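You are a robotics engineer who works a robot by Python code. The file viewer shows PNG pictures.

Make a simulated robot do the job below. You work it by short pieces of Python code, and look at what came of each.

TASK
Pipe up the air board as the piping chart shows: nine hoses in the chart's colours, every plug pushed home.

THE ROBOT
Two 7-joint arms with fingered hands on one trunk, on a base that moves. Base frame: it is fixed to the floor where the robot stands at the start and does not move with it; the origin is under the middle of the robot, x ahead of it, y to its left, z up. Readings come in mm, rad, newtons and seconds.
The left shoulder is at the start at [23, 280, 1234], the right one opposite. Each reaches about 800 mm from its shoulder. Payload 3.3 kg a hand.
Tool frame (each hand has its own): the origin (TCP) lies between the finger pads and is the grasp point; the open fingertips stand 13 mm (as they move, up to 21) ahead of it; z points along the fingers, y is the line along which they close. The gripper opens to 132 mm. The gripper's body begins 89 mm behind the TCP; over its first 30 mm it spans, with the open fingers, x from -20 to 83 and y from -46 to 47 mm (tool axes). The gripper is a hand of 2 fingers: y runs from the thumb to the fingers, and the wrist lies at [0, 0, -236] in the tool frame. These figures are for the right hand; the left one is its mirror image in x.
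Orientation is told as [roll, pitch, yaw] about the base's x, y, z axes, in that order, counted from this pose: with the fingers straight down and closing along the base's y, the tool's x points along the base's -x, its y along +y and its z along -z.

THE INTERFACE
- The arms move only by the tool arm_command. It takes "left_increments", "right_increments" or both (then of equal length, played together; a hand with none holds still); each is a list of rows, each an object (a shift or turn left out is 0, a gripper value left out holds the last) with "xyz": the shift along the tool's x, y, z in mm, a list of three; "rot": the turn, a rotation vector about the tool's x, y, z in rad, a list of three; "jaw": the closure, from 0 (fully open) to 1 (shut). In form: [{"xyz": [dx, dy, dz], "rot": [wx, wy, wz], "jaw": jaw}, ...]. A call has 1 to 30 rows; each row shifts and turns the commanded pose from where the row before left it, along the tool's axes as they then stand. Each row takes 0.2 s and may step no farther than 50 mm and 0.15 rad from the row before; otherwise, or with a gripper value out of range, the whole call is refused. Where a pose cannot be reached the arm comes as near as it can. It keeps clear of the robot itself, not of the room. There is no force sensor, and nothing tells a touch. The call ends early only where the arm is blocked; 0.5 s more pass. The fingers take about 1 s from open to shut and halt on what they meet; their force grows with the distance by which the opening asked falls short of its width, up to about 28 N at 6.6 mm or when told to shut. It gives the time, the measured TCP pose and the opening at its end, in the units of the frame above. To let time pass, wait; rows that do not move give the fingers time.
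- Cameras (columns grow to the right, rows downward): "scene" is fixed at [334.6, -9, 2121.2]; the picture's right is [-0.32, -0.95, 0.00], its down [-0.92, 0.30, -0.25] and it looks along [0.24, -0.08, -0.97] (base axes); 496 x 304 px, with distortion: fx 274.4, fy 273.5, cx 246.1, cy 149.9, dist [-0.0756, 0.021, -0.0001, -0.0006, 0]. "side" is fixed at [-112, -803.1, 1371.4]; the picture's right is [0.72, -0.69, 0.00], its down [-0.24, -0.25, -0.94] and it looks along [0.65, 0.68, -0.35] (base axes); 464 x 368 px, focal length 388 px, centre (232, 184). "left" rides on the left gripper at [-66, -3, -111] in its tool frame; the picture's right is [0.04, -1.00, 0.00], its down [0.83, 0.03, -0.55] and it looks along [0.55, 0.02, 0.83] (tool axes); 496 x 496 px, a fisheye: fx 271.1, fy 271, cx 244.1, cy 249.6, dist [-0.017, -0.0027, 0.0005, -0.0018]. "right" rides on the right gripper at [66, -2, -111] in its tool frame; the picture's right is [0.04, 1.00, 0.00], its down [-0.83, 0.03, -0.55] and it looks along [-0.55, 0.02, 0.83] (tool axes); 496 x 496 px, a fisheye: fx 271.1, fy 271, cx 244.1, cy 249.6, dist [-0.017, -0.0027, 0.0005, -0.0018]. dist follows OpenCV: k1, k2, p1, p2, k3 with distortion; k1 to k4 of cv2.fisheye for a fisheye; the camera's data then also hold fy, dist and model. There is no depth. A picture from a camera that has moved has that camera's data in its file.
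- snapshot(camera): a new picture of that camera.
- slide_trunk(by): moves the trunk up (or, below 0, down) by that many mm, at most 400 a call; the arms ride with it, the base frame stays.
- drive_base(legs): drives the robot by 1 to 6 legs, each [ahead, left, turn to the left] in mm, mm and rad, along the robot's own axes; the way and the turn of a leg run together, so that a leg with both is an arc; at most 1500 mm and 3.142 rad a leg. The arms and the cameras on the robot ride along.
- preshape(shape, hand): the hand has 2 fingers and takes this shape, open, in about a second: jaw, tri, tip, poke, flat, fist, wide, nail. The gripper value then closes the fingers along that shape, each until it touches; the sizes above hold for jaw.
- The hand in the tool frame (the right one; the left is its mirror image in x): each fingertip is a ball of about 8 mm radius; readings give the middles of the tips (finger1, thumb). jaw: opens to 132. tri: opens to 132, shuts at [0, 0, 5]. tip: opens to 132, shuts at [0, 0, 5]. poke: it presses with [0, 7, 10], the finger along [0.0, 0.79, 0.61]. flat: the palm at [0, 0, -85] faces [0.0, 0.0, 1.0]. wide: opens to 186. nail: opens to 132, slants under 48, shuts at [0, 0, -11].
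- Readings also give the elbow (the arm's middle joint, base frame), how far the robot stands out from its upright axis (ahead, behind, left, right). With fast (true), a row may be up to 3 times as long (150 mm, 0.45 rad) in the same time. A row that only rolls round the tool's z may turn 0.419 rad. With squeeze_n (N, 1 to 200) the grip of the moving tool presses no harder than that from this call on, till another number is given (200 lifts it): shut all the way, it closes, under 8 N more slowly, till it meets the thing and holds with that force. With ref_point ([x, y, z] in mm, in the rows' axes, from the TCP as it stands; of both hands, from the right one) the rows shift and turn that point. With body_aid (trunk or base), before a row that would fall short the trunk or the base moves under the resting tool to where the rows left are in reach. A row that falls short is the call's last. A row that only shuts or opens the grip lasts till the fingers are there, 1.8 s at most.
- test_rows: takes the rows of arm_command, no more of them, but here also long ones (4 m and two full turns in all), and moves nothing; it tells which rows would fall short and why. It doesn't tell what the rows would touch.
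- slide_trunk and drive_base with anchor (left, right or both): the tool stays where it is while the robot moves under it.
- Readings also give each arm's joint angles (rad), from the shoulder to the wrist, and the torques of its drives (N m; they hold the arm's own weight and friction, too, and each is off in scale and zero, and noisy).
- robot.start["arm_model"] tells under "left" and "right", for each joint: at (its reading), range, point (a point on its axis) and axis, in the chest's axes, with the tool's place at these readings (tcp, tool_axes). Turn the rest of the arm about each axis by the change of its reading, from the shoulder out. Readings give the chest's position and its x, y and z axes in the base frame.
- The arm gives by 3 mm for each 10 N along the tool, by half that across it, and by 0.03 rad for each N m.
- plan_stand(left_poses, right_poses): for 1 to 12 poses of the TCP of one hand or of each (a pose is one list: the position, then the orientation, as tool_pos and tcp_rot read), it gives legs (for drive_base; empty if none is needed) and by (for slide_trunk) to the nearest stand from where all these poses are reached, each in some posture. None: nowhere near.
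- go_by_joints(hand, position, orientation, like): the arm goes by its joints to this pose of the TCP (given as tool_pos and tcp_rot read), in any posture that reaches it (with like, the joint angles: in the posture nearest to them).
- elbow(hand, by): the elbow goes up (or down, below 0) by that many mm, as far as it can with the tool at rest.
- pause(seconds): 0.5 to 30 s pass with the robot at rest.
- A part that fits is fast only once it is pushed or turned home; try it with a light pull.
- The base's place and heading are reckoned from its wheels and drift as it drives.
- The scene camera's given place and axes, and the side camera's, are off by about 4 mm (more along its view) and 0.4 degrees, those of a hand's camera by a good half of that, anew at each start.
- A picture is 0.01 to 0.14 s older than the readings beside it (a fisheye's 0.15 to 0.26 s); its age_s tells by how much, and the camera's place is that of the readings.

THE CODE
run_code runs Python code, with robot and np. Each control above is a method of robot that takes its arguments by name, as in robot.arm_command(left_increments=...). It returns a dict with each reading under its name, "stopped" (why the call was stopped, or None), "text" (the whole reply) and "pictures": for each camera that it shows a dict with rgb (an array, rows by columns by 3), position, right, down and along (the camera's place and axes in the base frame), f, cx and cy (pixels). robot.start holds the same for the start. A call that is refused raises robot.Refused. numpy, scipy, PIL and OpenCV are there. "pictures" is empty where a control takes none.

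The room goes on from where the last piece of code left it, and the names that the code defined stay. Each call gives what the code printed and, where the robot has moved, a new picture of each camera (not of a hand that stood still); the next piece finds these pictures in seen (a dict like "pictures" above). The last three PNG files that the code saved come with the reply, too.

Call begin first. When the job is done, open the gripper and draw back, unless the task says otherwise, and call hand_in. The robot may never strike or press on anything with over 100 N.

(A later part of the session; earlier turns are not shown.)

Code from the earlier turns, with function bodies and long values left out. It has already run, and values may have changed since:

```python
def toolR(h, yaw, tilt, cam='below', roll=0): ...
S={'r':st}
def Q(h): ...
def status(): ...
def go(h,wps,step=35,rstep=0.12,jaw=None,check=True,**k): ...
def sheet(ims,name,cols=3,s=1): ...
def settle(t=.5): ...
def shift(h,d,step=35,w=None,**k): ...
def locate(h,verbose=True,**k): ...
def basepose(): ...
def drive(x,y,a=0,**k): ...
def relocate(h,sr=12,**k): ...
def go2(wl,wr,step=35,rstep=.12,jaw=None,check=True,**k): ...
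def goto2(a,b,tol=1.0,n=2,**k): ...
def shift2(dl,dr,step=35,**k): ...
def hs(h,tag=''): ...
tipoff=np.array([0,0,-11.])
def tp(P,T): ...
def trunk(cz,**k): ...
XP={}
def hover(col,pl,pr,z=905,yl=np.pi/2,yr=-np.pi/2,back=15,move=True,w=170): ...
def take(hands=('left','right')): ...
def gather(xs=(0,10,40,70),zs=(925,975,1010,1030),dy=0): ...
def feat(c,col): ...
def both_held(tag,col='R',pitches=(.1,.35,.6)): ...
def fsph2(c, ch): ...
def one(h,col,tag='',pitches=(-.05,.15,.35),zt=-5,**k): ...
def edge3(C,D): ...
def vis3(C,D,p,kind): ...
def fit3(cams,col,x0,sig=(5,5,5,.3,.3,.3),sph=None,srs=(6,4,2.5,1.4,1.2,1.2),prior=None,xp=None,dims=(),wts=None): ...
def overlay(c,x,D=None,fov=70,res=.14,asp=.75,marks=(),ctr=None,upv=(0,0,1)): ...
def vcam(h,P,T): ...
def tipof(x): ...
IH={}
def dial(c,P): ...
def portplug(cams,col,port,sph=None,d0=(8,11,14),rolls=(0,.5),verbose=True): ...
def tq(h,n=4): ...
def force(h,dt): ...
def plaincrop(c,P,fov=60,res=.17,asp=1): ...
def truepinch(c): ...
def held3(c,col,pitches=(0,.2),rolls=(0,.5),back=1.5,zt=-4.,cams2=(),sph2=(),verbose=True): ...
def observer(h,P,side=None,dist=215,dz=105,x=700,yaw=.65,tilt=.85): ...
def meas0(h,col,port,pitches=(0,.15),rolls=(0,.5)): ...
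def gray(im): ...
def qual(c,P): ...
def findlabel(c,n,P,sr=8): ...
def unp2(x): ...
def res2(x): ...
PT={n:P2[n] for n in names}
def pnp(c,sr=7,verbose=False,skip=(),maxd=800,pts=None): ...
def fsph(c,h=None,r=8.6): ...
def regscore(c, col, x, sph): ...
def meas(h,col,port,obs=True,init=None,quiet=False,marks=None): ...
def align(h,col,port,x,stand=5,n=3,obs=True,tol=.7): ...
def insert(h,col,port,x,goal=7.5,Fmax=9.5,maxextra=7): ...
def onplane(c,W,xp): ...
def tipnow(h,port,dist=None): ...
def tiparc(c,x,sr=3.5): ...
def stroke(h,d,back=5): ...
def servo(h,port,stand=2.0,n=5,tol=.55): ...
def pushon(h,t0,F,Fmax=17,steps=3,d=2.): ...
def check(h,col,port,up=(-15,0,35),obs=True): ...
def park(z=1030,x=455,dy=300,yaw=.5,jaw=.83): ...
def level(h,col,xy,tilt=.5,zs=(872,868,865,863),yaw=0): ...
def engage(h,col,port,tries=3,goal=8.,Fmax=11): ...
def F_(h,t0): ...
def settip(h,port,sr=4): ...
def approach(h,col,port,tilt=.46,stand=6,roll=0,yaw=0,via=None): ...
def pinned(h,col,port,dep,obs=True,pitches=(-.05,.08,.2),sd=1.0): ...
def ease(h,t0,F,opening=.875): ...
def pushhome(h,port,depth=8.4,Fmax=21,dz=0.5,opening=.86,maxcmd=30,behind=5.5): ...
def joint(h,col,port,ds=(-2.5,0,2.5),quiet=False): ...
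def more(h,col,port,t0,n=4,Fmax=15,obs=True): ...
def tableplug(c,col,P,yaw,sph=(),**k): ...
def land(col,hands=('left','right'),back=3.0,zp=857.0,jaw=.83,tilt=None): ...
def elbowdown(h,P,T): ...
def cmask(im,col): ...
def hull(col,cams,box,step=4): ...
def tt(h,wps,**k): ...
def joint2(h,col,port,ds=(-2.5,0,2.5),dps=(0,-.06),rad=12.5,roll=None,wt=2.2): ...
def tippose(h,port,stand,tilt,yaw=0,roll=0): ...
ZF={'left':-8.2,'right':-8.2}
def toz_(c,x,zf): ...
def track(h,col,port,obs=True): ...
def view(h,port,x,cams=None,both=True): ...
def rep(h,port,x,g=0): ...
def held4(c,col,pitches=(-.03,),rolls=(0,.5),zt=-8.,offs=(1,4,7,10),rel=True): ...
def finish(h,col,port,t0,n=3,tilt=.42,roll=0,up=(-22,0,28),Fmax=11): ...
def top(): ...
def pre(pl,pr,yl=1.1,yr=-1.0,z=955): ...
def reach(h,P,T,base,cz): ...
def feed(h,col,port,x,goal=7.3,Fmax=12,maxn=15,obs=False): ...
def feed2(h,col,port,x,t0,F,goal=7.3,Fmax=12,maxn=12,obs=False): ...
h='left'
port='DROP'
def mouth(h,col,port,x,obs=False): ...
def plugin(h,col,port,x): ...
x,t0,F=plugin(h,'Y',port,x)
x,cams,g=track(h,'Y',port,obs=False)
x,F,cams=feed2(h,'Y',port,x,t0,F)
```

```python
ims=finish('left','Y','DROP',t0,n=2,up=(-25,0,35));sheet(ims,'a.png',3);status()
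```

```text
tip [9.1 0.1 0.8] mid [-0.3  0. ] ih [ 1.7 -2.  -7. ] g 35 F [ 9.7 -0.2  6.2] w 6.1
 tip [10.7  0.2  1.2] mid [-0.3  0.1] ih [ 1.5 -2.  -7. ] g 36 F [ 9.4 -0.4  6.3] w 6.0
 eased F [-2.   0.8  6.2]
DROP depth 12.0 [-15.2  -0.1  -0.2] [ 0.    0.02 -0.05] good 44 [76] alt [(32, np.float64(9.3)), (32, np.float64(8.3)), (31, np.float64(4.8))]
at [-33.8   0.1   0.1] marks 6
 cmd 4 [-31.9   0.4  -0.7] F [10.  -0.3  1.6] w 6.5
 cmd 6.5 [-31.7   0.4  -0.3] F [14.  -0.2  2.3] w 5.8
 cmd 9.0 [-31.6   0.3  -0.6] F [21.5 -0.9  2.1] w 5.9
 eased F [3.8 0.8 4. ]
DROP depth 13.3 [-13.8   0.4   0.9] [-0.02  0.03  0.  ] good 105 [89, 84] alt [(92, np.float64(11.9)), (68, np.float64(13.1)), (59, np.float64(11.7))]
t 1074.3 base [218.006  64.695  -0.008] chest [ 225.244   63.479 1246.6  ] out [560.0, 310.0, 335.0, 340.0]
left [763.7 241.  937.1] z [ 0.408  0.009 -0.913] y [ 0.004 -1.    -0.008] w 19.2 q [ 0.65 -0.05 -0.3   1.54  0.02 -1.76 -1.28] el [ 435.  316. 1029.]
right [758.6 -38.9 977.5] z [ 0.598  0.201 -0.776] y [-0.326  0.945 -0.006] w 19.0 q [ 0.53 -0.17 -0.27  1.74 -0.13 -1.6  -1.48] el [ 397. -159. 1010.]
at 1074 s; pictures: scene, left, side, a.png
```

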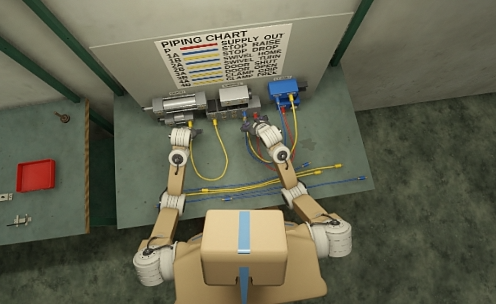

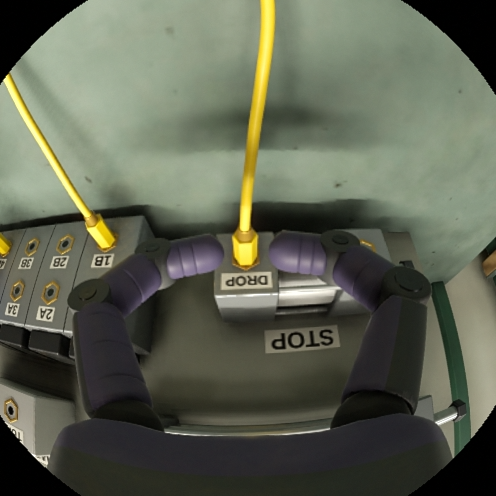

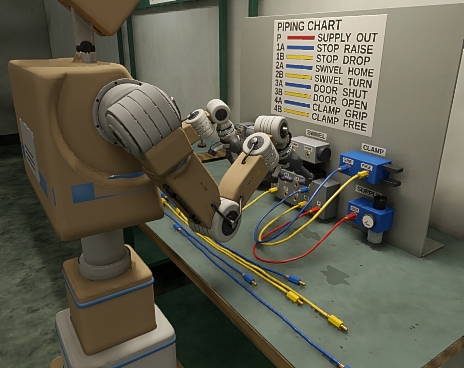

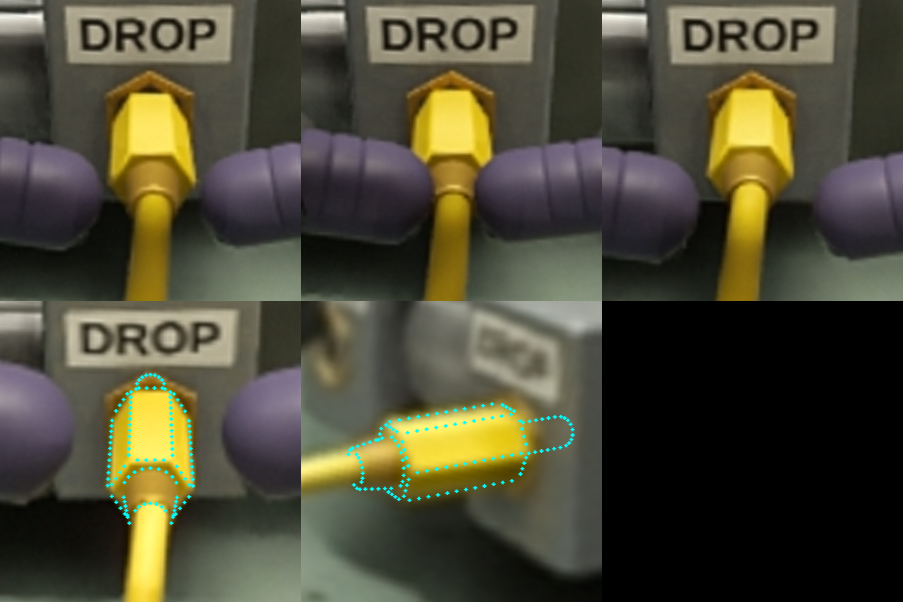

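```python
go2([tp((735,260,975),toolR('left',0,.6))],[tp((735,-60,1000),toolR('right',0,.65))],step=20,rstep=.07)
trunk(1405);drive(140,42,0);relocate('left');park(z=1090,x=460);top()
TILT=.45;pre((549,357),(552,-275),yl=1.0,yr=-.9)
hover('B',(549,357),(552,-272),yl=1.4,yr=-1.25,back=8);status()
```

```text
pnp ['LTURN', 'TURN', 'LDROP', 'L4A', 'L4B', 'LHOME', 'L2A', 'L3A', 'L1B', 'L2B', 'L3B', 'L1A'] dp [-0.95  1.02  0.34] dr [-1.5 -3.2 -0.6] rms 0.06
plug B [516.06 357.87 859.1    1.5   -0.     0.57] score 0.23 good 39
plug B [ 551.3  -266.99  859.1    -1.3     0.01   -0.24] score 1.00 good 54
t 1085.9 base [138.29   41.584  -0.011] chest [ 143.89    40.981 1403.3  ] out [477.0, 305.0, 410.0, 416.0]
left [547.6 354.  898.2] z [ 0.069  0.423 -0.903] y [ 0.986 -0.168 -0.004] w 21.8 q [ 0.39  0.26 -0.67  1.34  0.19 -1.69  0.19] el [ 292.  376. 1149.]
right [ 552.3 -269.   895.6] z [ 0.138 -0.416 -0.899] y [0.95  0.312 0.001] w 21.5 q [ 0.37  0.28 -0.7   1.38  0.15 -1.63  0.13] el [ 274. -301. 1145.]
at 1086 s; pictures: scene, right, left, side, t.png, p.png
```

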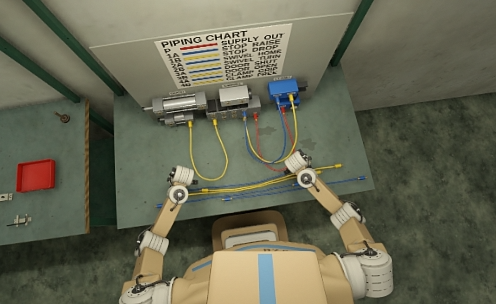

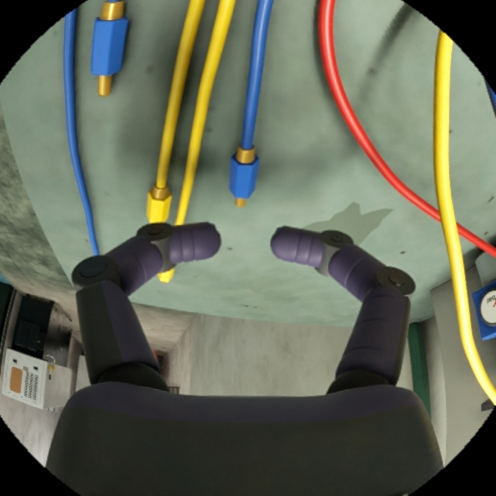

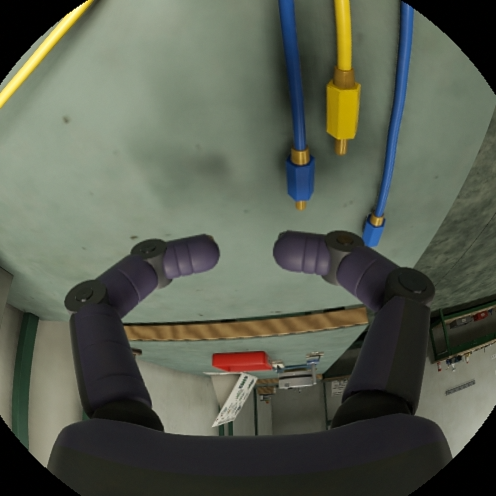

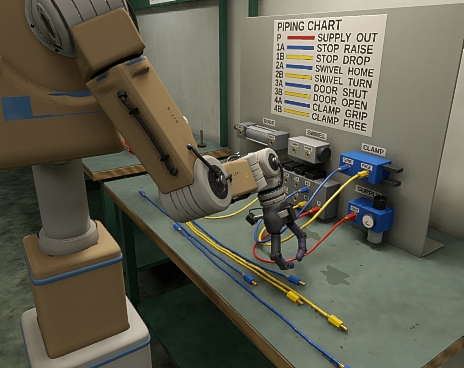

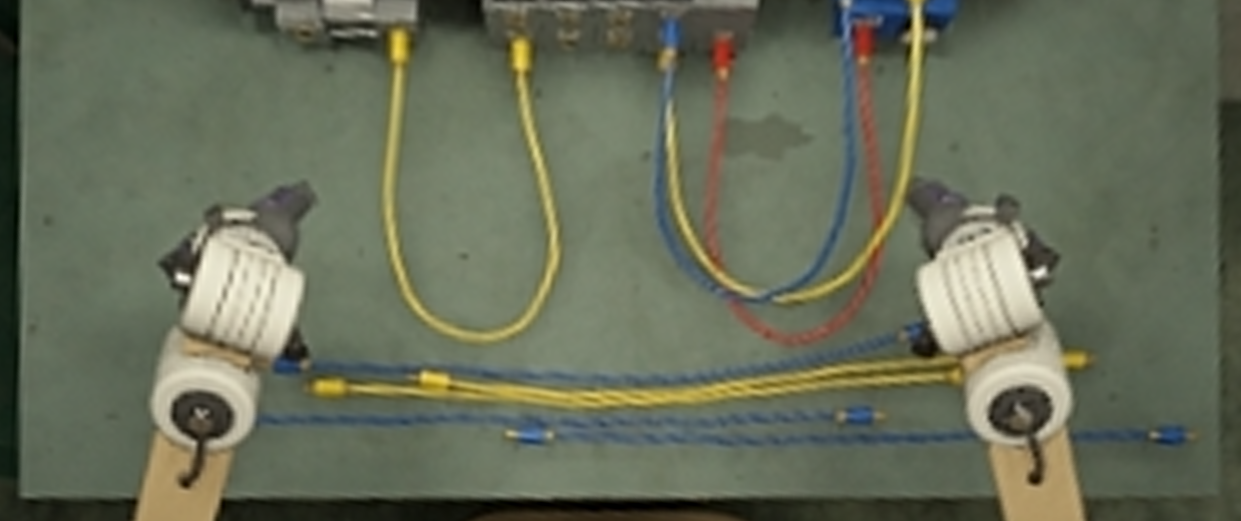

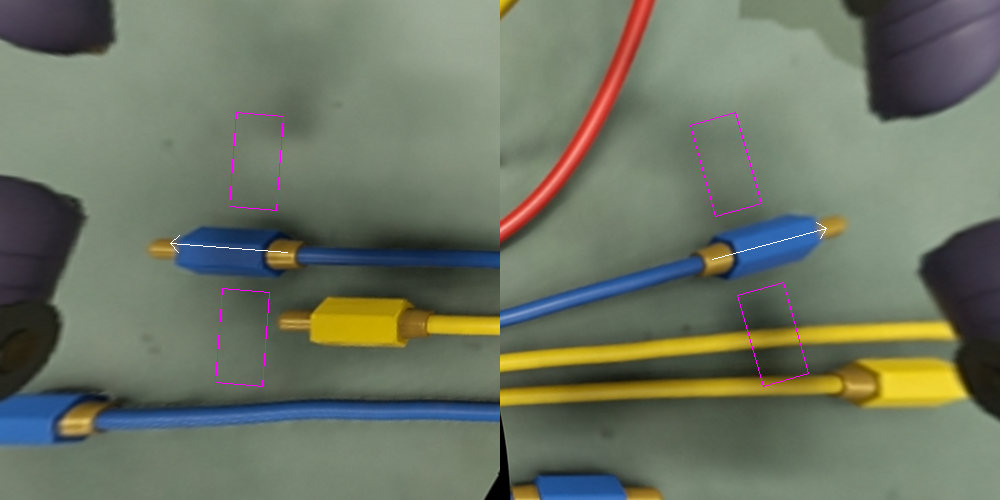

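```python
def nudge(hands,d,z=868,fwd=1):
    T={h:toolR(h,XP[h][3],TILT) for h in hands}
    def tg(h,z,dd=0):
        if h not in hands: return None
        x=XP[h];a=np.array([np.cos(x[3]),np.sin(x[3])]);n=np.array([a[1],-a[0]])*(1 if h=='left' else -1)
        return tp((*(x[:2]+a*fwd+n*dd),z),T[h])
    goto2(tg('left',882),tg('right',882),step=15,n=1,jaw=.83)
    go2([tg('left',z)],[tg('right',z)],step=5,check=False);settle()
    D=lambda h,e=0:(d.get(h,0)+np.sign(d.get(h,0))*(4+e))
    go2([tg('left',z,D('left')),tg('left',z,D('left',-3)),tg('left',z+15,D('left',-3))],[tg('right',z,D('right')),tg('right',z,D('right',-3)),tg('right',z+15,D('right',-3))],step=5,check=False)
    return {h:tg(h,0,d[h])[0]+T[h]@tipoff for h in hands}
hover('B',(516,358),(551,-267),yl=1.55,yr=-1.3,back=8)
o=nudge(('left','right'),{'left':20,'right':14})
hover('B',o['left'][:2],o['right'][:2],yl=1.4,yr=-1.2,back=8)
```

```text
plug B [514.27 356.43 859.1    1.52   0.    -0.32] score 1.00 good 52
plug B [ 550.9  -268.67  859.1    -1.29    0.02    0.01] score 0.98 good 64
plug B [530.49 357.64 859.1    1.43   0.01   0.21] score 1.00 good 56
plug B [ 562.32 -264.36  859.1    -1.22    0.01    0.17] score 1.00 good 60
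at 1096 s; pictures: scene, right, left, side, p.png
```

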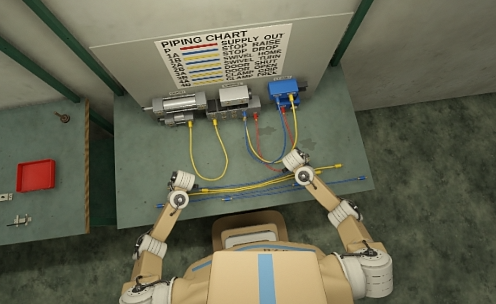

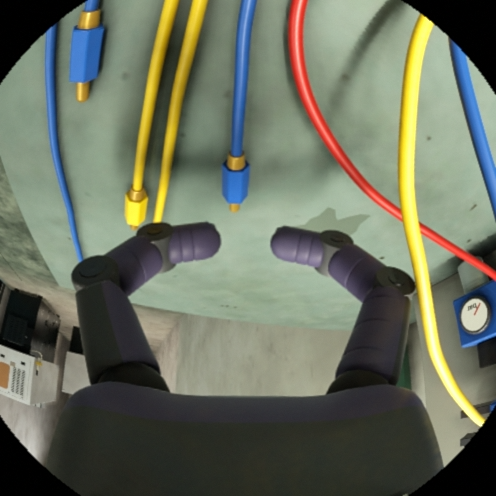

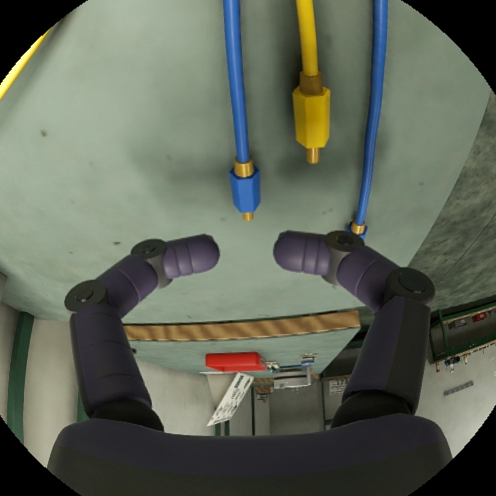

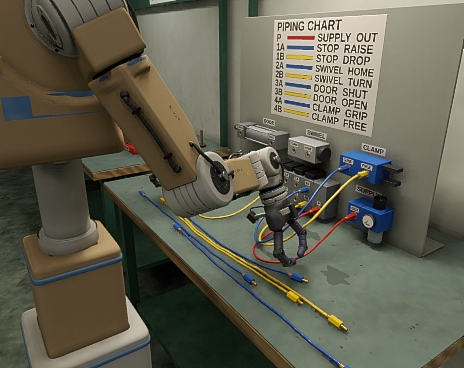

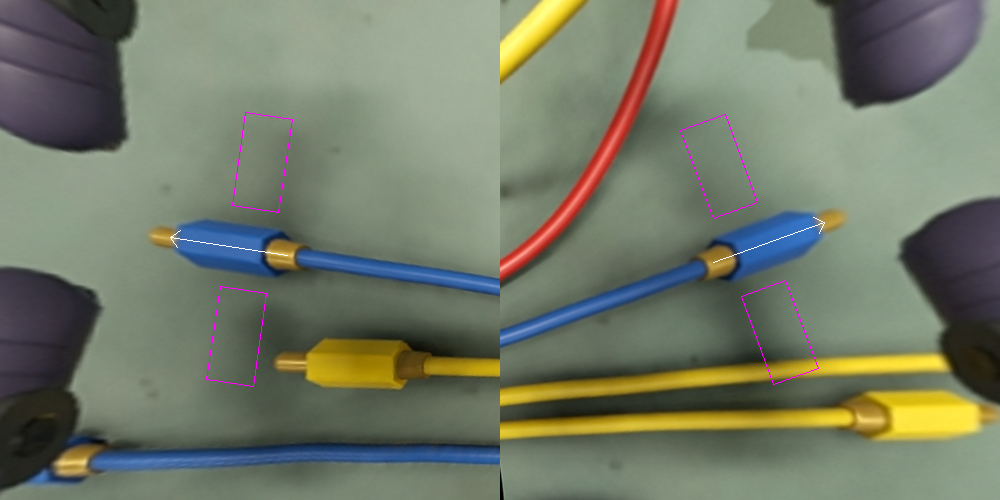

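```python
ims=land('B',back=2.5);ims+=take();sheet(ims,'a.png',2,2)
if min(S['r']['left_gripper_width'],S['r']['right_gripper_width'])>5:
    go2([tp((520,352,915),toolR('left',1.5,TILT))],[tp((540,-262,915),toolR('right',-1.4,TILT))],step=12,rstep=.08,check=False)
    b=basepose();drive(b[0]-45,b[1],0);shift2([0,0,40],[0,0,40],15);settle();top();hs('left');hs('right')
```

```text
left refit [ 0.56  0.31 -0.    0.  ] good 49
right refit [-0.46  0.37  0.   -0.  ] good 45
left pinch [530.3 356.  859.8] err [-0.4  0.5  0.7]
right pinch [ 562. -262.  859.] err [ 1.  -0.4 -0.1]
landed [531.  360.7 849.9] w 21.7 tips [[-0.4, 18.9, -11.3], [0.6, -20.8, -12.1]] d 39.7
landed [ 563.5 -266.4  849.1] w 22.1 tips [[0.6, 19.1, -11.0], [-0.4, -19.8, -10.6]] d 38.9
shut [531.1 360.7 849.6] w 13.1 tips [[0.5, 13.1, -11.7], [-0.1, -15.0, -12.5]] d 28.1
shut [ 562.6 -266.5  848.7] w 12.9 tips [[-0.1, 12.4, -12.2], [0.6, -15.2, -11.3]] d 27.6
lifted [530.1 359.5 872.4] w 9.3 tips [[-0.7, 12.6, -10.7], [-0.3, -12.5, -12.1]] d 25.1
lifted [ 564.1 -267.1  874.7] w 8.6 tips [[0.0, 11.9, -11.0], [-0.5, -14.2, -11.4]] d 26.1
 [475.4 357.7 947.2] w 9.3 tips [[-0.7, 12.6, -10.7], [-0.3, -12.5, -12.1]] d 25.1
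 [ 490.2 -266.9  942.8] w 8.4 tips [[0.4, 11.2, -11.2], [-0.5, -14.2, -11.4]] d 25.4
at 1109 s; pictures: scene, right, left, side, a.png, t.png
```

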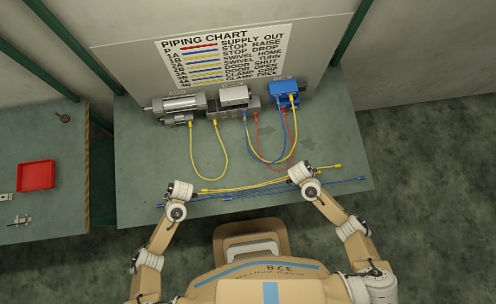

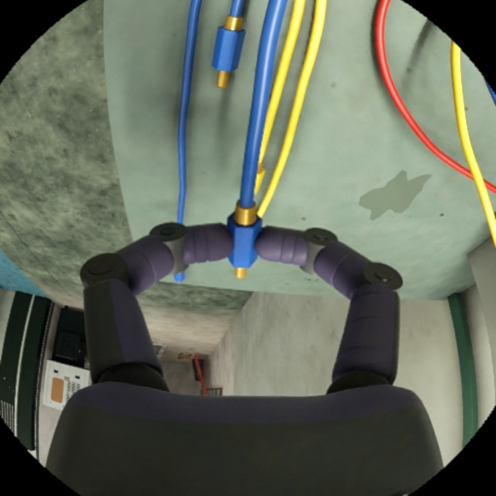

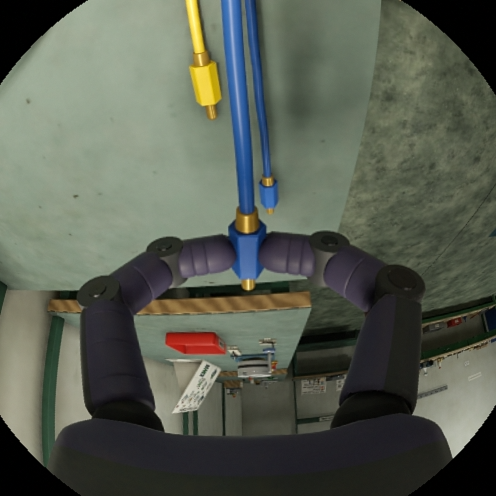

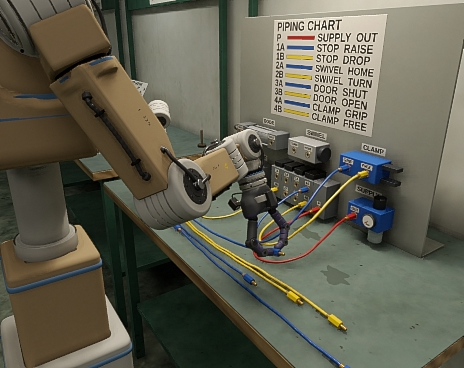

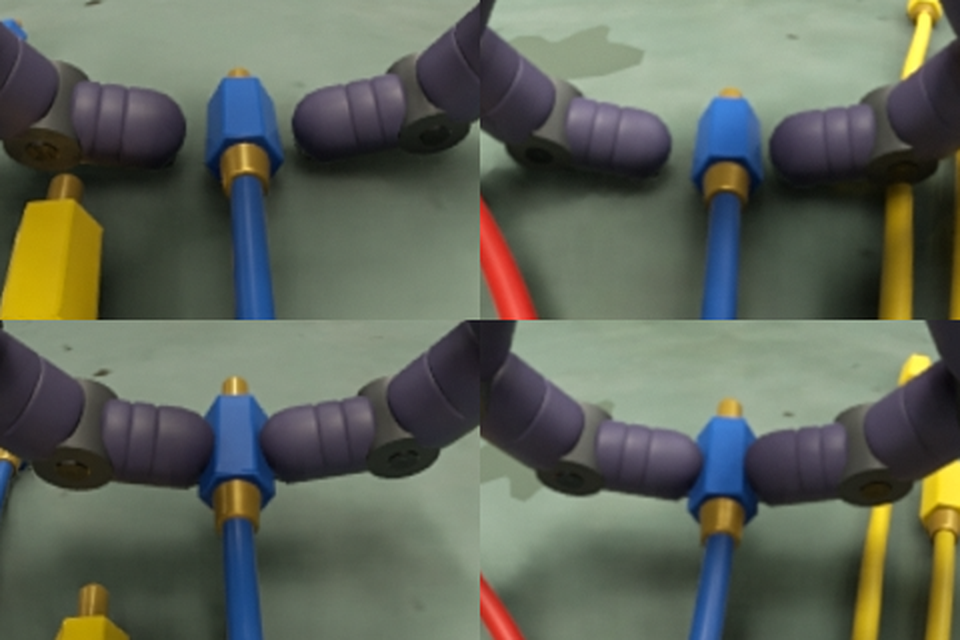

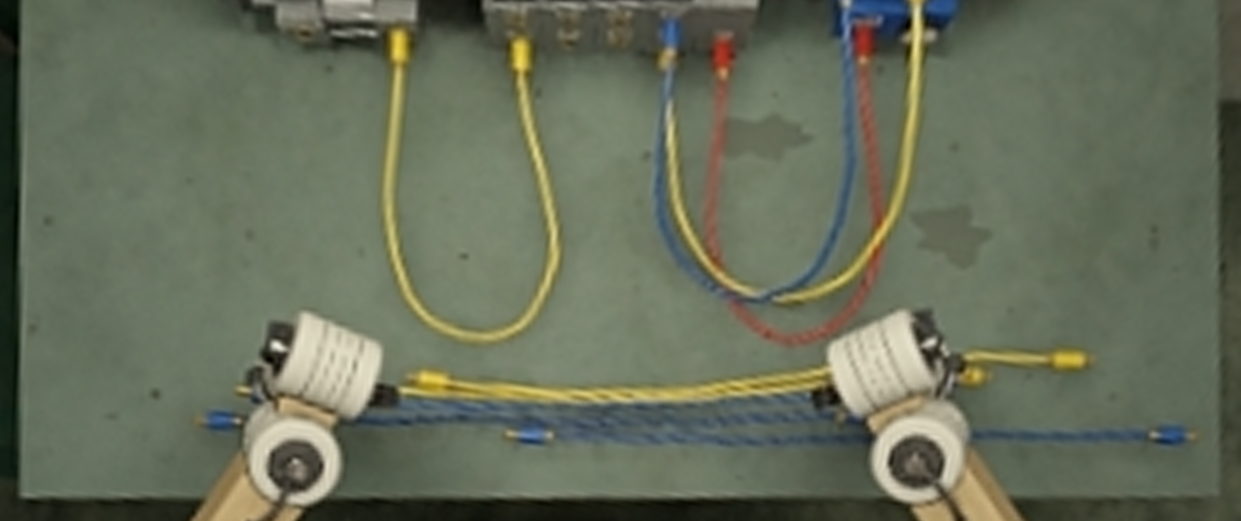

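```python
TILT=.55
gather(xs=(15,30,45,65),zs=(985,1025,1050,1060));trunk(1340,anchor='both')
drive(215,228,0);relocate('left')
go2([tp((745,385,1070),toolR('left',0,.55))],[tp((745,126,1085),toolR('right',0,.55))],step=30)
trunk(1225);settle();status()
ims=[]
for h in('left','right'):
    c=locate(h,verbose=False);x=held4(c,'B',offs=(0,3,6),pitches=(0,-.2),rolls=(0,),zt=-8);ims.append(overlay(c,x,fov=60,res=.15,asp=1))
sheet(ims,'b.png',2)
```

```text
pnp ['LOPEN', 'OPEN', 'LSHUT', 'LRAISE', 'RAISE', 'LDROP', 'L2A', 'L1A'] dp [0.65 0.82 0.01] dr [-0.2 -2.   1.8] rms 0.04
t 1121.5 base [225.033 229.716  -0.008] chest [ 232.956  225.885 1224.2  ] out [534.0, 309.0, 336.0, 338.0]
left [752.9 385.3 944.1] z [ 0.524 -0.003 -0.852] y [ 0.001 -1.     0.004] w 7.9 q [ 0.57 -0.06 -0.27  1.76 -0.31 -1.78 -0.99] el [426. 478. 993.]
right [751.  125.6 958.2] z [ 0.523  0.001 -0.853] y [-0.003  1.    -0.001] w 7.4 q [ 0.68 -0.14 -0.43  1.64 -0.34 -1.8  -0.81] el [ 438.  -10. 1014.]
left tilt 0.55 plug [749.06 386.61 950.78  -0.     0.57  -0.09] inhand [ 0.6 -1.2 -8. ] good 52 alt [(51, 0.57), (50, 0.58), (45, 0.56)] w 7.9
right tilt 0.55 plug [747.57 125.94 965.75  -0.02   0.52  -0.05] inhand [-1.6  0.6 -8. ] good 48 alt [(46, 0.53), (45, 0.53), (45, 0.53)] w 7.4
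at 1123 s; pictures: scene, right, left, side, b.png
```

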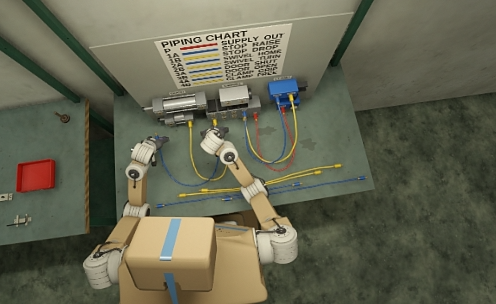

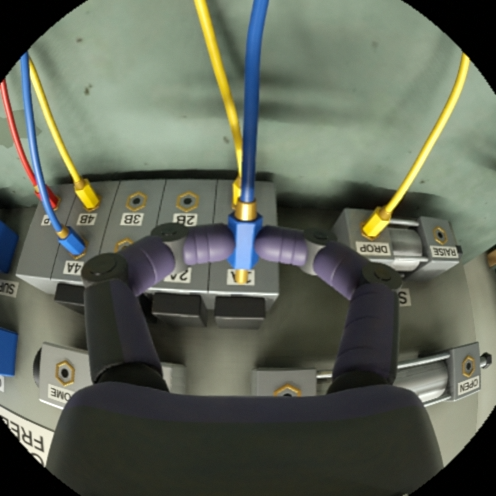

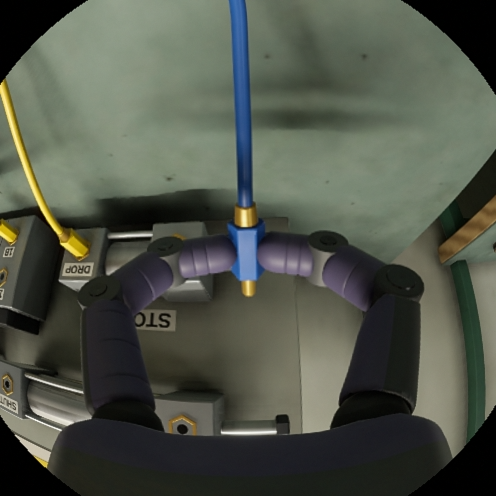

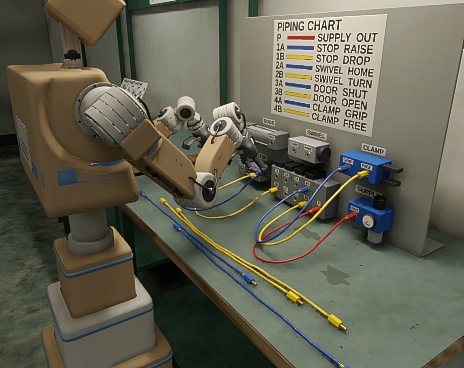

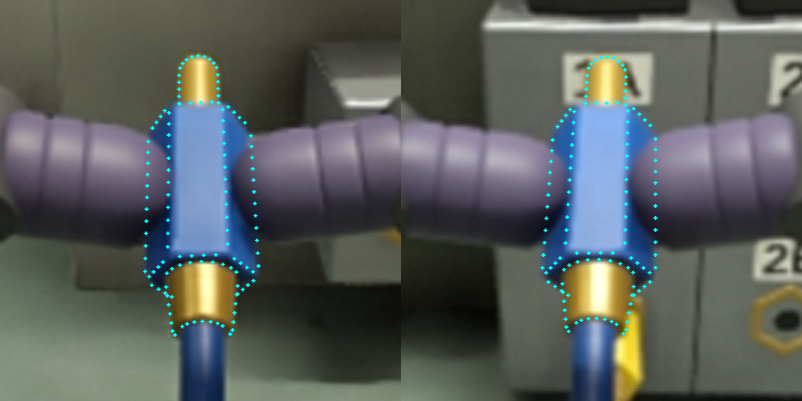

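```python
def mouth(h,col,port,x,obs=False,zo=.6):
    t0=None;F=np.zeros(3);slides=0;ok=False
    for i in range(13):
        t=tipof(x)-PT[port];e=t[1:]-[0,zo]
        if t0 is None and t[0]<-1 and (t[0]<-4 or np.hypot(*e)>.8) and i<4:
            d=-np.r_[t[0]+2.2,e];stroke(h,d*([1,.9,.9] if i<1 else [1,.55,.55]),back=4 if t[0]>-4.5 else 0)
        elif F[0]>2.8:
            if slides>=3: break
            slides+=1;e=e+[0,min(t[0]+.1,0)];n=np.hypot(*e)+1e-6;shift(h,[-.6 if F[0]>4.5 else 0,*(-e/n*np.clip(n*.8,1.,1.8))],1.2)
        else:
            if t0 is None: t0=np.array(S['r'][h+'_joint torques'])
            lat=np.clip(-e*.5,-1,1)*(np.abs(e)>.4)*(t[0]<.5);shift(h,[1.8,*lat],1.2)
        x,cams,g=track(h,col,port,obs);F=F_(h,t0) if t0 is not None else np.zeros(3);t=tipof(x)-PT[port]
        print(' tip',t.round(1),'mid',(x[:3]-PT[port])[1:].round(1),'yaw %.2f pitch %.2f'%(x[3],x[4]),'ih',IH[h][0].round(1),'g %.0f'%g,'F',F.round(1),'w',S['r'][h+'_gripper_width'],'q4 %.2f'%Q(h)[3])
        if t0 is not None and (t[0]>2.0 or (t[0]>1.0 and F[0]>2)): ok=abs(t[1])<1 and -1.5<t[2]<2.6;break
    return x,t0,F,cams,ok
def before(h,col,port,tilt=.18,roll=0,via=None):
    P=tippose(h,port,20,tilt,roll=roll)
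    go(h,(via or [])+[P],step=15,rstep=.06)
    x,cams,g=track(h,col,port,obs=False);rep(h,port,x,g)
    shift(h,-(tipof(x)-PT[port])-[9,0,-.6],4);x,cams,g=track(h,col,port,obs=False);rep(h,port,x,g);return x,cams
h='right';port='1A';ZF[h]=-8.0
go('left',[tp((758,385,925),toolR('left',-.33,.62))],step=15,rstep=.07)
x,cams=before(h,'B',port,via=[tp((760,126,955),toolR(h,0,.4))]);sheet(view(h,port,x,cams),'b.png',2)
x,t0,F=plugin(h,'B',port,x)
```

```text
right tip [-20.6  -2.   -0. ] ypr [-0.03  0.17 -0.27] ih [-1.4  0.5 -8. ] g 42 w 7.6
right tip [-9.6  0.5  0.9] ypr [-0.03  0.18 -0.28] ih [-1.5  0.5 -8. ] g 34 w 7.6
 tip [-2.8  1.8  1.1] mid [ 2.4 -4. ] yaw -0.02 pitch 0.19 ih [-1.5  0.4 -8. ] g 30 F [0. 0. 0.] w 7.6 q4 0.78
 tip [-2.4  0.3  1.4] mid [ 0.9 -3.9] yaw -0.02 pitch 0.20 ih [-1.6  0.5 -8. ] g 28 F [0. 0. 0.] w 7.6 q4 0.78
 tip [-0.8 -0.7  0.2] mid [-0.2 -4.9] yaw -0.02 pitch 0.19 ih [-1.6 -0.  -8. ] g 29 F [0. 0. 0.] w 7.7 q4 0.77
 tip [-0.2  0.   0.8] mid [ 0.7 -4.3] yaw -0.02 pitch 0.19 ih [-1.6 -0.  -8. ] g 33 F [ 0.  -0.3  0.2] w 7.7 q4 0.76
 tip [2.  0.1 0.9] mid [ 0.5 -3.6] yaw -0.01 pitch 0.16 ih [-1.3  0.1 -8. ] g 27 F [ 0.8 -0.7  0.2] w 7.8 q4 0.73
 tip [2.8 0.1 1.1] mid [ 0.5 -5.1] yaw -0.02 pitch 0.23 ih [-1.6  0.2 -8. ] g 32 F [ 4.3 -0.7 -1.1] w 7.5 q4 0.71
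 in the mouth
 tip [4.1 0.1 0.7] mid [ 0.6 -3.9] yaw -0.02 pitch 0.17 ih [-1.4  0.1 -8. ] g 31 F [ 5.3 -0.1  3.7] w 7.3 q4 0.68
 tip [3.9 0.  0.5] mid [ 0.5 -2.6] yaw -0.02 pitch 0.11 ih [-1.3  0.2 -8. ] g 31 F [ 3.8 -2.   6. ] w 6.8 q4 0.70
 tip [ 5.4 -0.   0.7] mid [ 0.3 -0.1] yaw -0.01 pitch 0.03 ih [-0.9  0.1 -8. ] g 31 F [ 2.5 -2.1  6.3] w 6.6 q4 0.68
 tip [7.1 0.1 0.5] mid [ 0.2 -0.3] yaw -0.00 pitch 0.03 ih [-0.9  0.2 -8. ] g 28 F [ 5.8 -4.4  5.3] w 6.6 q4 0.65
 tip [ 8.3 -0.2  0.6] mid [ 0.2 -0.3] yaw -0.01 pitch 0.03 ih [-0.9  0.1 -8. ] g 26 F [ 7.2 -3.7  5.8] w 6.6 q4 0.62
at 1146 s; pictures: scene, right, left, side, b.png, a.png
```

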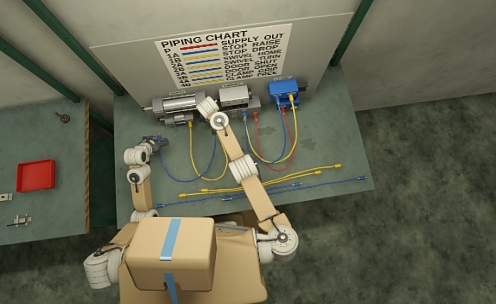

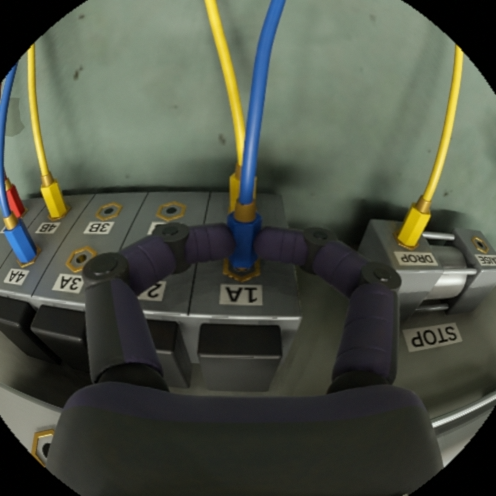

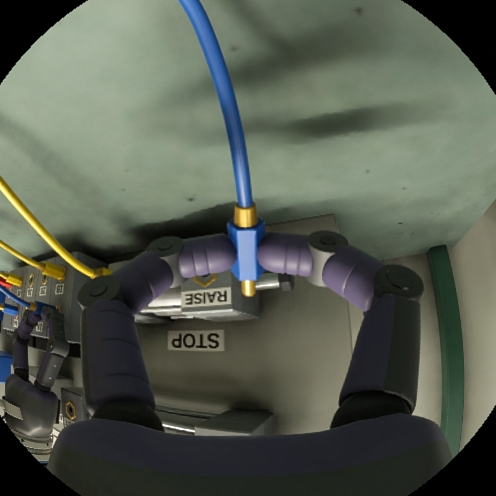

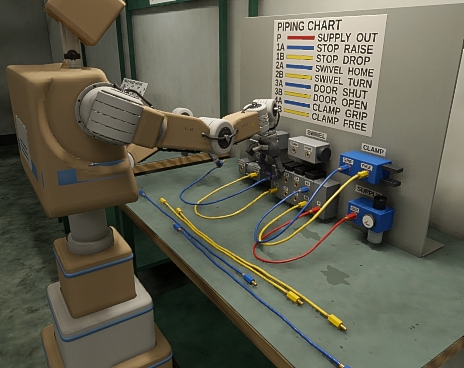

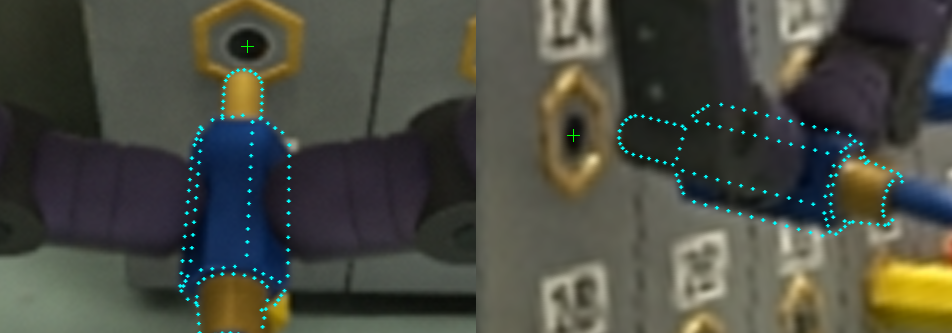

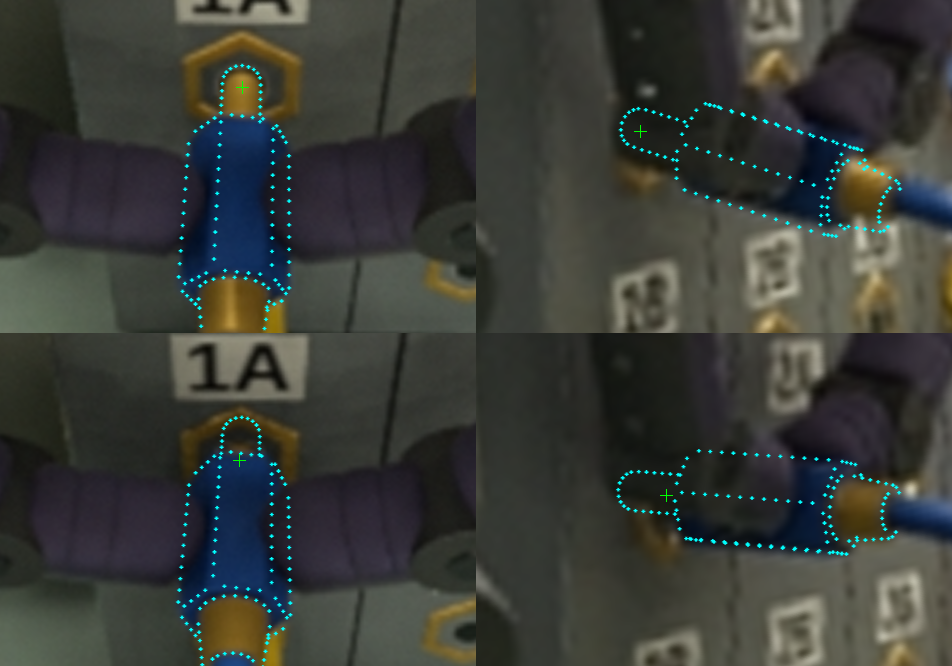

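```python
ims=finish('right','B','1A',t0,n=2,up=(-25,0,35));sheet(ims,'a.png',3);status()
```

```text
tip [9.  0.  0.9] mid [ 0.3 -0.4] ih [-0.8  0.5 -8. ] g 26 F [ 9.2 -3.5  4.8] w 5.8
 tip [11.8 -0.3  1.1] mid [ 0.3 -0.5] ih [-0.8  0.4 -8. ] g 23 F [ 8.9 -3.1  2.8] w 5.9
 eased F [-0.9 -2.4  4. ]
1A depth 17.0 [-9.9  0.2 -3. ] [-0.01  0.14  0.06] good 50 [92] alt [(50, np.float64(16.3)), (48, np.float64(15.8)), (40, np.float64(14.9))]
at [-34.5  -0.    0.8] marks 10
 cmd 4 [-33.5  -2.5  -0.7] F [6.1 2.7 3. ] w 0.5
 cmd 6.5 [-32.6  -2.8  -1.4] F [12.8  0.8  2.5] w 0.5
 cmd 9.0 [-32.4  -3.7  -1.9] F [18.4 -2.1  2. ] w 0.6
 cmd 10.5 [-32.3  -3.6  -2. ] F [21.1 -1.6  2.5] w 0.7
 eased F [ 7.8 -1.2  3. ]
1A depth 13.3 [-13.9   0.3   0.6] [-0.01  0.01  0.17] good 120 [71, 93] alt [(119, np.float64(13.2)), (117, np.float64(13.3)), (94, np.float64(13.1))]
t 1169.8 base [225.033 229.716  -0.008] chest [ 234.03   225.574 1224.4  ] out [555.0, 309.0, 340.0, 342.0]
left [763.9 383.4 916.5] z [ 0.554 -0.185 -0.812] y [-0.322 -0.947 -0.004] w 7.8 q [ 0.45 -0.17 -0.11  1.75  0.   -1.58 -1.76] el [397. 452. 976.]
right [764.4 126.7 964.7] z [ 0.405  0.002 -0.914] y [-0.002  1.     0.002] w 18.9 q [ 0.8  -0.23 -0.3   1.43 -0.34 -1.85 -0.9 ] el [ 459.   14. 1044.]
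at 1170 s; pictures: scene, right, side, a.png
```

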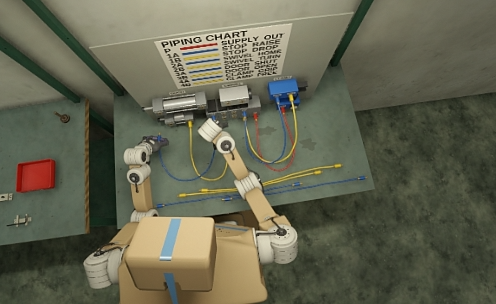

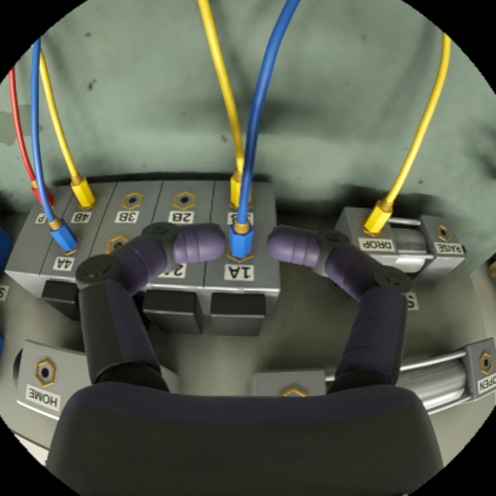

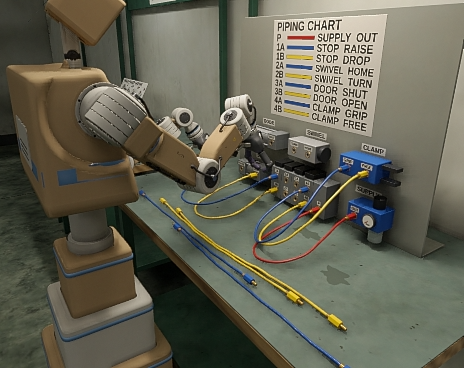

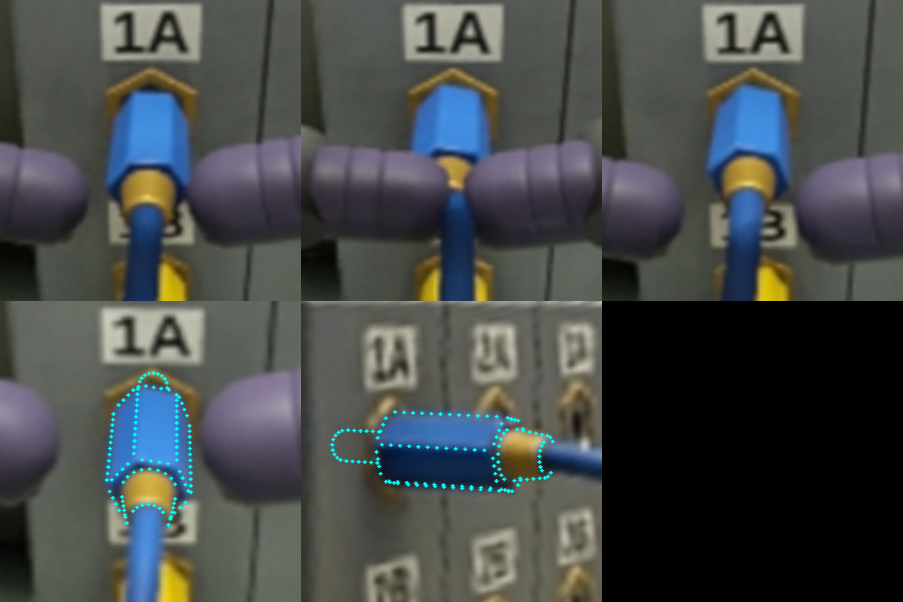

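```python
go('right',[tp((750,115,990),toolR('right',0,.6)),tp((752,70,985),toolR('right',.3,.66))],step=15,rstep=.07)
h='left';port='RAISE';ZF[h]=-7.6
x,cams=before(h,'B',port,via=[tp((752,335,925),toolR(h,0,.45))]);sheet(view(h,port,x,cams),'b.png',2)
x,t0,F=plugin(h,'B',port,x)
```

```text
left tip [-20.   -0.    0.5] ypr [-0.01  0.21  0.05] ih [ 0.9 -1.  -7.6] g 46 w 7.6
left tip [-8.3 -0.4  0.2] ypr [-0.01  0.21  0.05] ih [ 0.9 -0.9 -7.6] g 37 w 7.6
 tip [-3.2 -0.1  1. ] mid [-0.1 -5. ] yaw -0.00 pitch 0.22 ih [ 1.  -0.9 -7.6] g 39 F [0. 0. 0.] w 7.6 q4 0.84
 tip [-1.5 -0.7  1.1] mid [-0.7 -4.9] yaw -0.00 pitch 0.22 ih [ 1.  -1.  -7.6] g 38 F [-0.1 -0.1  0.2] w 7.6 q4 0.81
 tip [ 1.1  0.3 -0.5] mid [ 0.4 -6. ] yaw -0.00 pitch 0.20 ih [ 0.9 -1.1 -7.6] g 36 F [-0.1 -0.   0.3] w 7.6 q4 0.78
 tip [3.6 0.1 0. ] mid [-0.1 -6.5] yaw 0.01 pitch 0.24 ih [ 0.8 -1.4 -7.6] g 33 F [ 3.3 -1.1  0.4] w 6.9 q4 0.75
 in the mouth
 tip [3.2 0.1 0.4] mid [ 0.3 -5.4] yaw -0.01 pitch 0.21 ih [ 0.8 -1.2 -7.6] g 37 F [2.2 1.4 2.8] w 6.8 q4 0.76
 tip [ 4.  -0.1  0.2] mid [ 0.6 -3.2] yaw -0.02 pitch 0.13 ih [ 0.7 -1.1 -7.6] g 34 F [2.2 2.  6.1] w 6.0 q4 0.75
 tip [ 5.2 -0.   0.1] mid [ 0.8 -2. ] yaw -0.03 pitch 0.08 ih [ 0.3 -1.2 -7.6] g 33 F [4.4 1.2 6. ] w 6.0 q4 0.73
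 tip [7.4 0.2 0.2] mid [ 0.5 -0.8] yaw -0.01 pitch 0.03 ih [ 0.2 -1.5 -7.6] g 26 F [ 1.7 -2.3  7.6] w 5.5 q4 0.71
at 1191 s; pictures: scene, right, left, side, b.png, a.png
```

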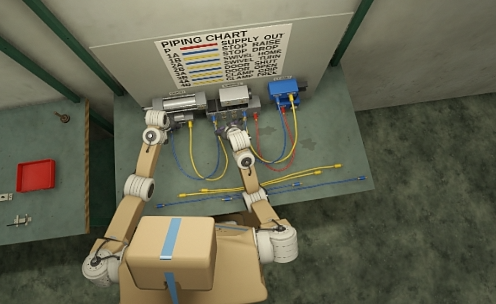

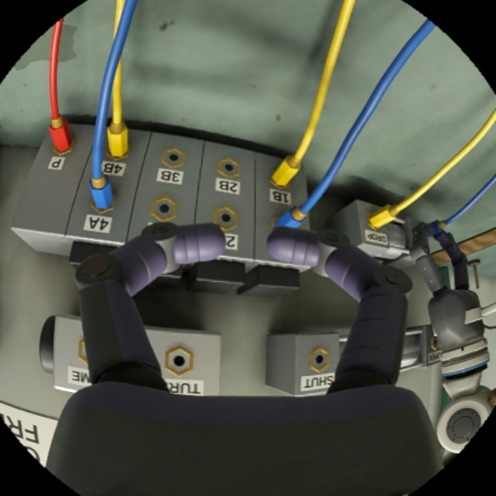

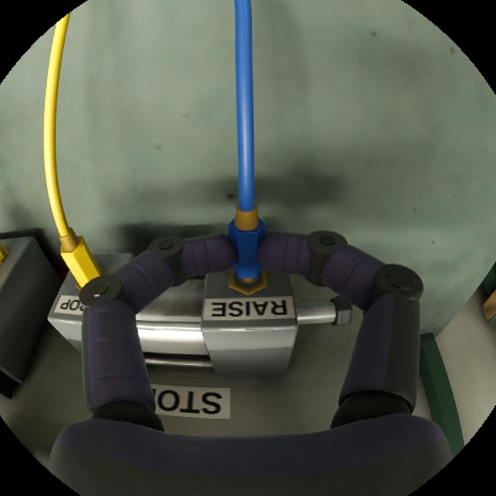

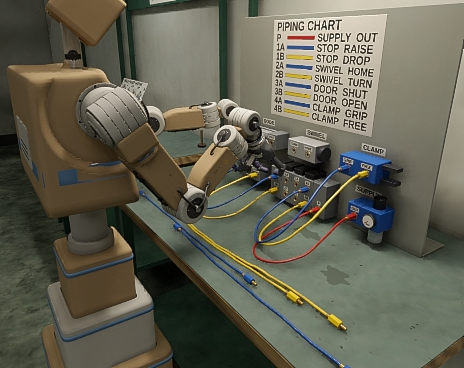

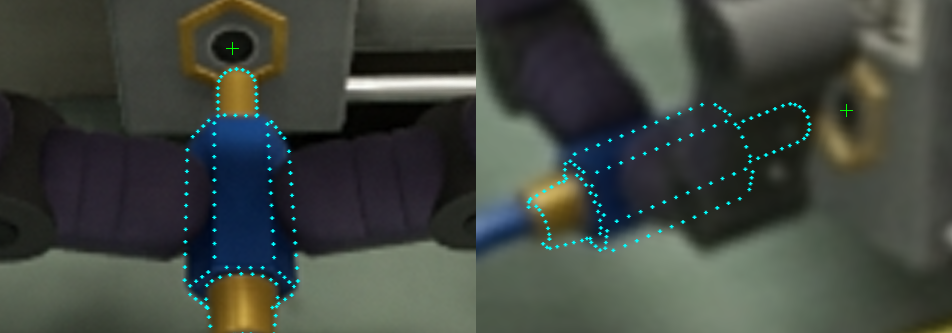

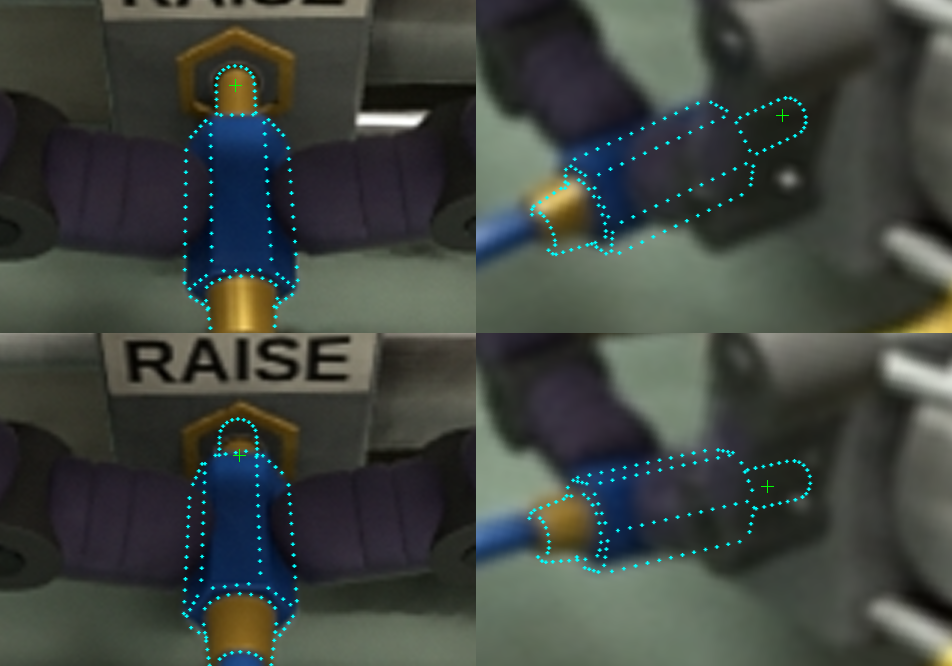

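```python
x,cams,g=track(h,'B',port,obs=True);x,cams,g=track(h,'B',port,obs=True);rep(h,port,x,g)
ims=finish('left','B','RAISE',t0,n=4,up=(-25,0,35));sheet(ims,'a.png',3);status()
```

```text
left tip [ 6.1 -0.2  1.1] ypr [-0.02  0.02 -0.02] ih [-0.2 -1.4 -7.9] g 69 w 5.4
 tip [ 6.4 -0.1  0.9] mid [0.3 0.6] ih [-0.2 -1.4 -7.9] g 34 F [ 4.3 -1.5  7.4] w 5.4
 tip [ 9.  -0.   0.1] mid [ 0.2 -0.6] ih [-0.2 -1.5 -7.9] g 27 F [ 7.6 -1.9  6.8] w 5.5
 tip [10.3 -0.1 -0.5] mid [-0.1 -0.4] ih [-0.6 -1.3 -7.9] g 31 F [11.1 -2.5  7.1] w 5.5
 eased F [-3.9 -0.8  5.5]
RAISE depth 13.2 [-13.9  -0.   -1.8] [-0.    0.05 -0.09] good 54 [85] alt [(53, np.float64(12.9)), (52, np.float64(12.9)), (30, np.float64(6.5))]
at [-34.7   0.3   0.1] marks 1
 cmd 4 [-34.   -0.4  -0.6] F [12.6 -0.   2.1] w 7.3
 cmd 6.5 [-30.8  -1.   -0.5] F [ 9.8 -2.1  1.6] w 6.5
 cmd 9.0 [-30.6  -0.7  -0.5] F [15.1 -0.7  1.9] w 6.6
 cmd 10.5 [-30.6  -0.6  -0.2] F [18.6 -0.7  3.1] w 6.6
 cmd 12.0 [-30.4  -0.5  -0.7] F [24.7 -2.1  1.3] w 7.1
 eased F [ 1.6 -1.7  3.3]
RAISE depth 12.6 [-14.6  -0.5   0.8] [ 0.03  0.01 -0.29] good 104 [69, 77] alt [(102, np.float64(12.6)), (90, np.float64(13.1)), (87, np.float64(12.9))]
t 1218.4 base [225.033 229.716  -0.008] chest [ 233.008  226.708 1224.9  ] out [552.0, 309.0, 338.0, 340.0]
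left [765.6 328.3 935. ] z [ 0.411  0.005 -0.912] y [ 0.001 -1.    -0.005] w 18.8 q [ 0.75 -0.13 -0.52  1.46  0.17 -1.79 -1.2 ] el [ 462.  452. 1028.]
right [756.4  70.4 976.2] z [ 0.587  0.181 -0.789] y [-0.297  0.955 -0.002] w 18.9 q [ 0.53 -0.17 -0.15  1.86 -0.01 -1.72 -1.68] el [405.  -6. 989.]
at 1218 s; pictures: scene, left, side, a.png
```

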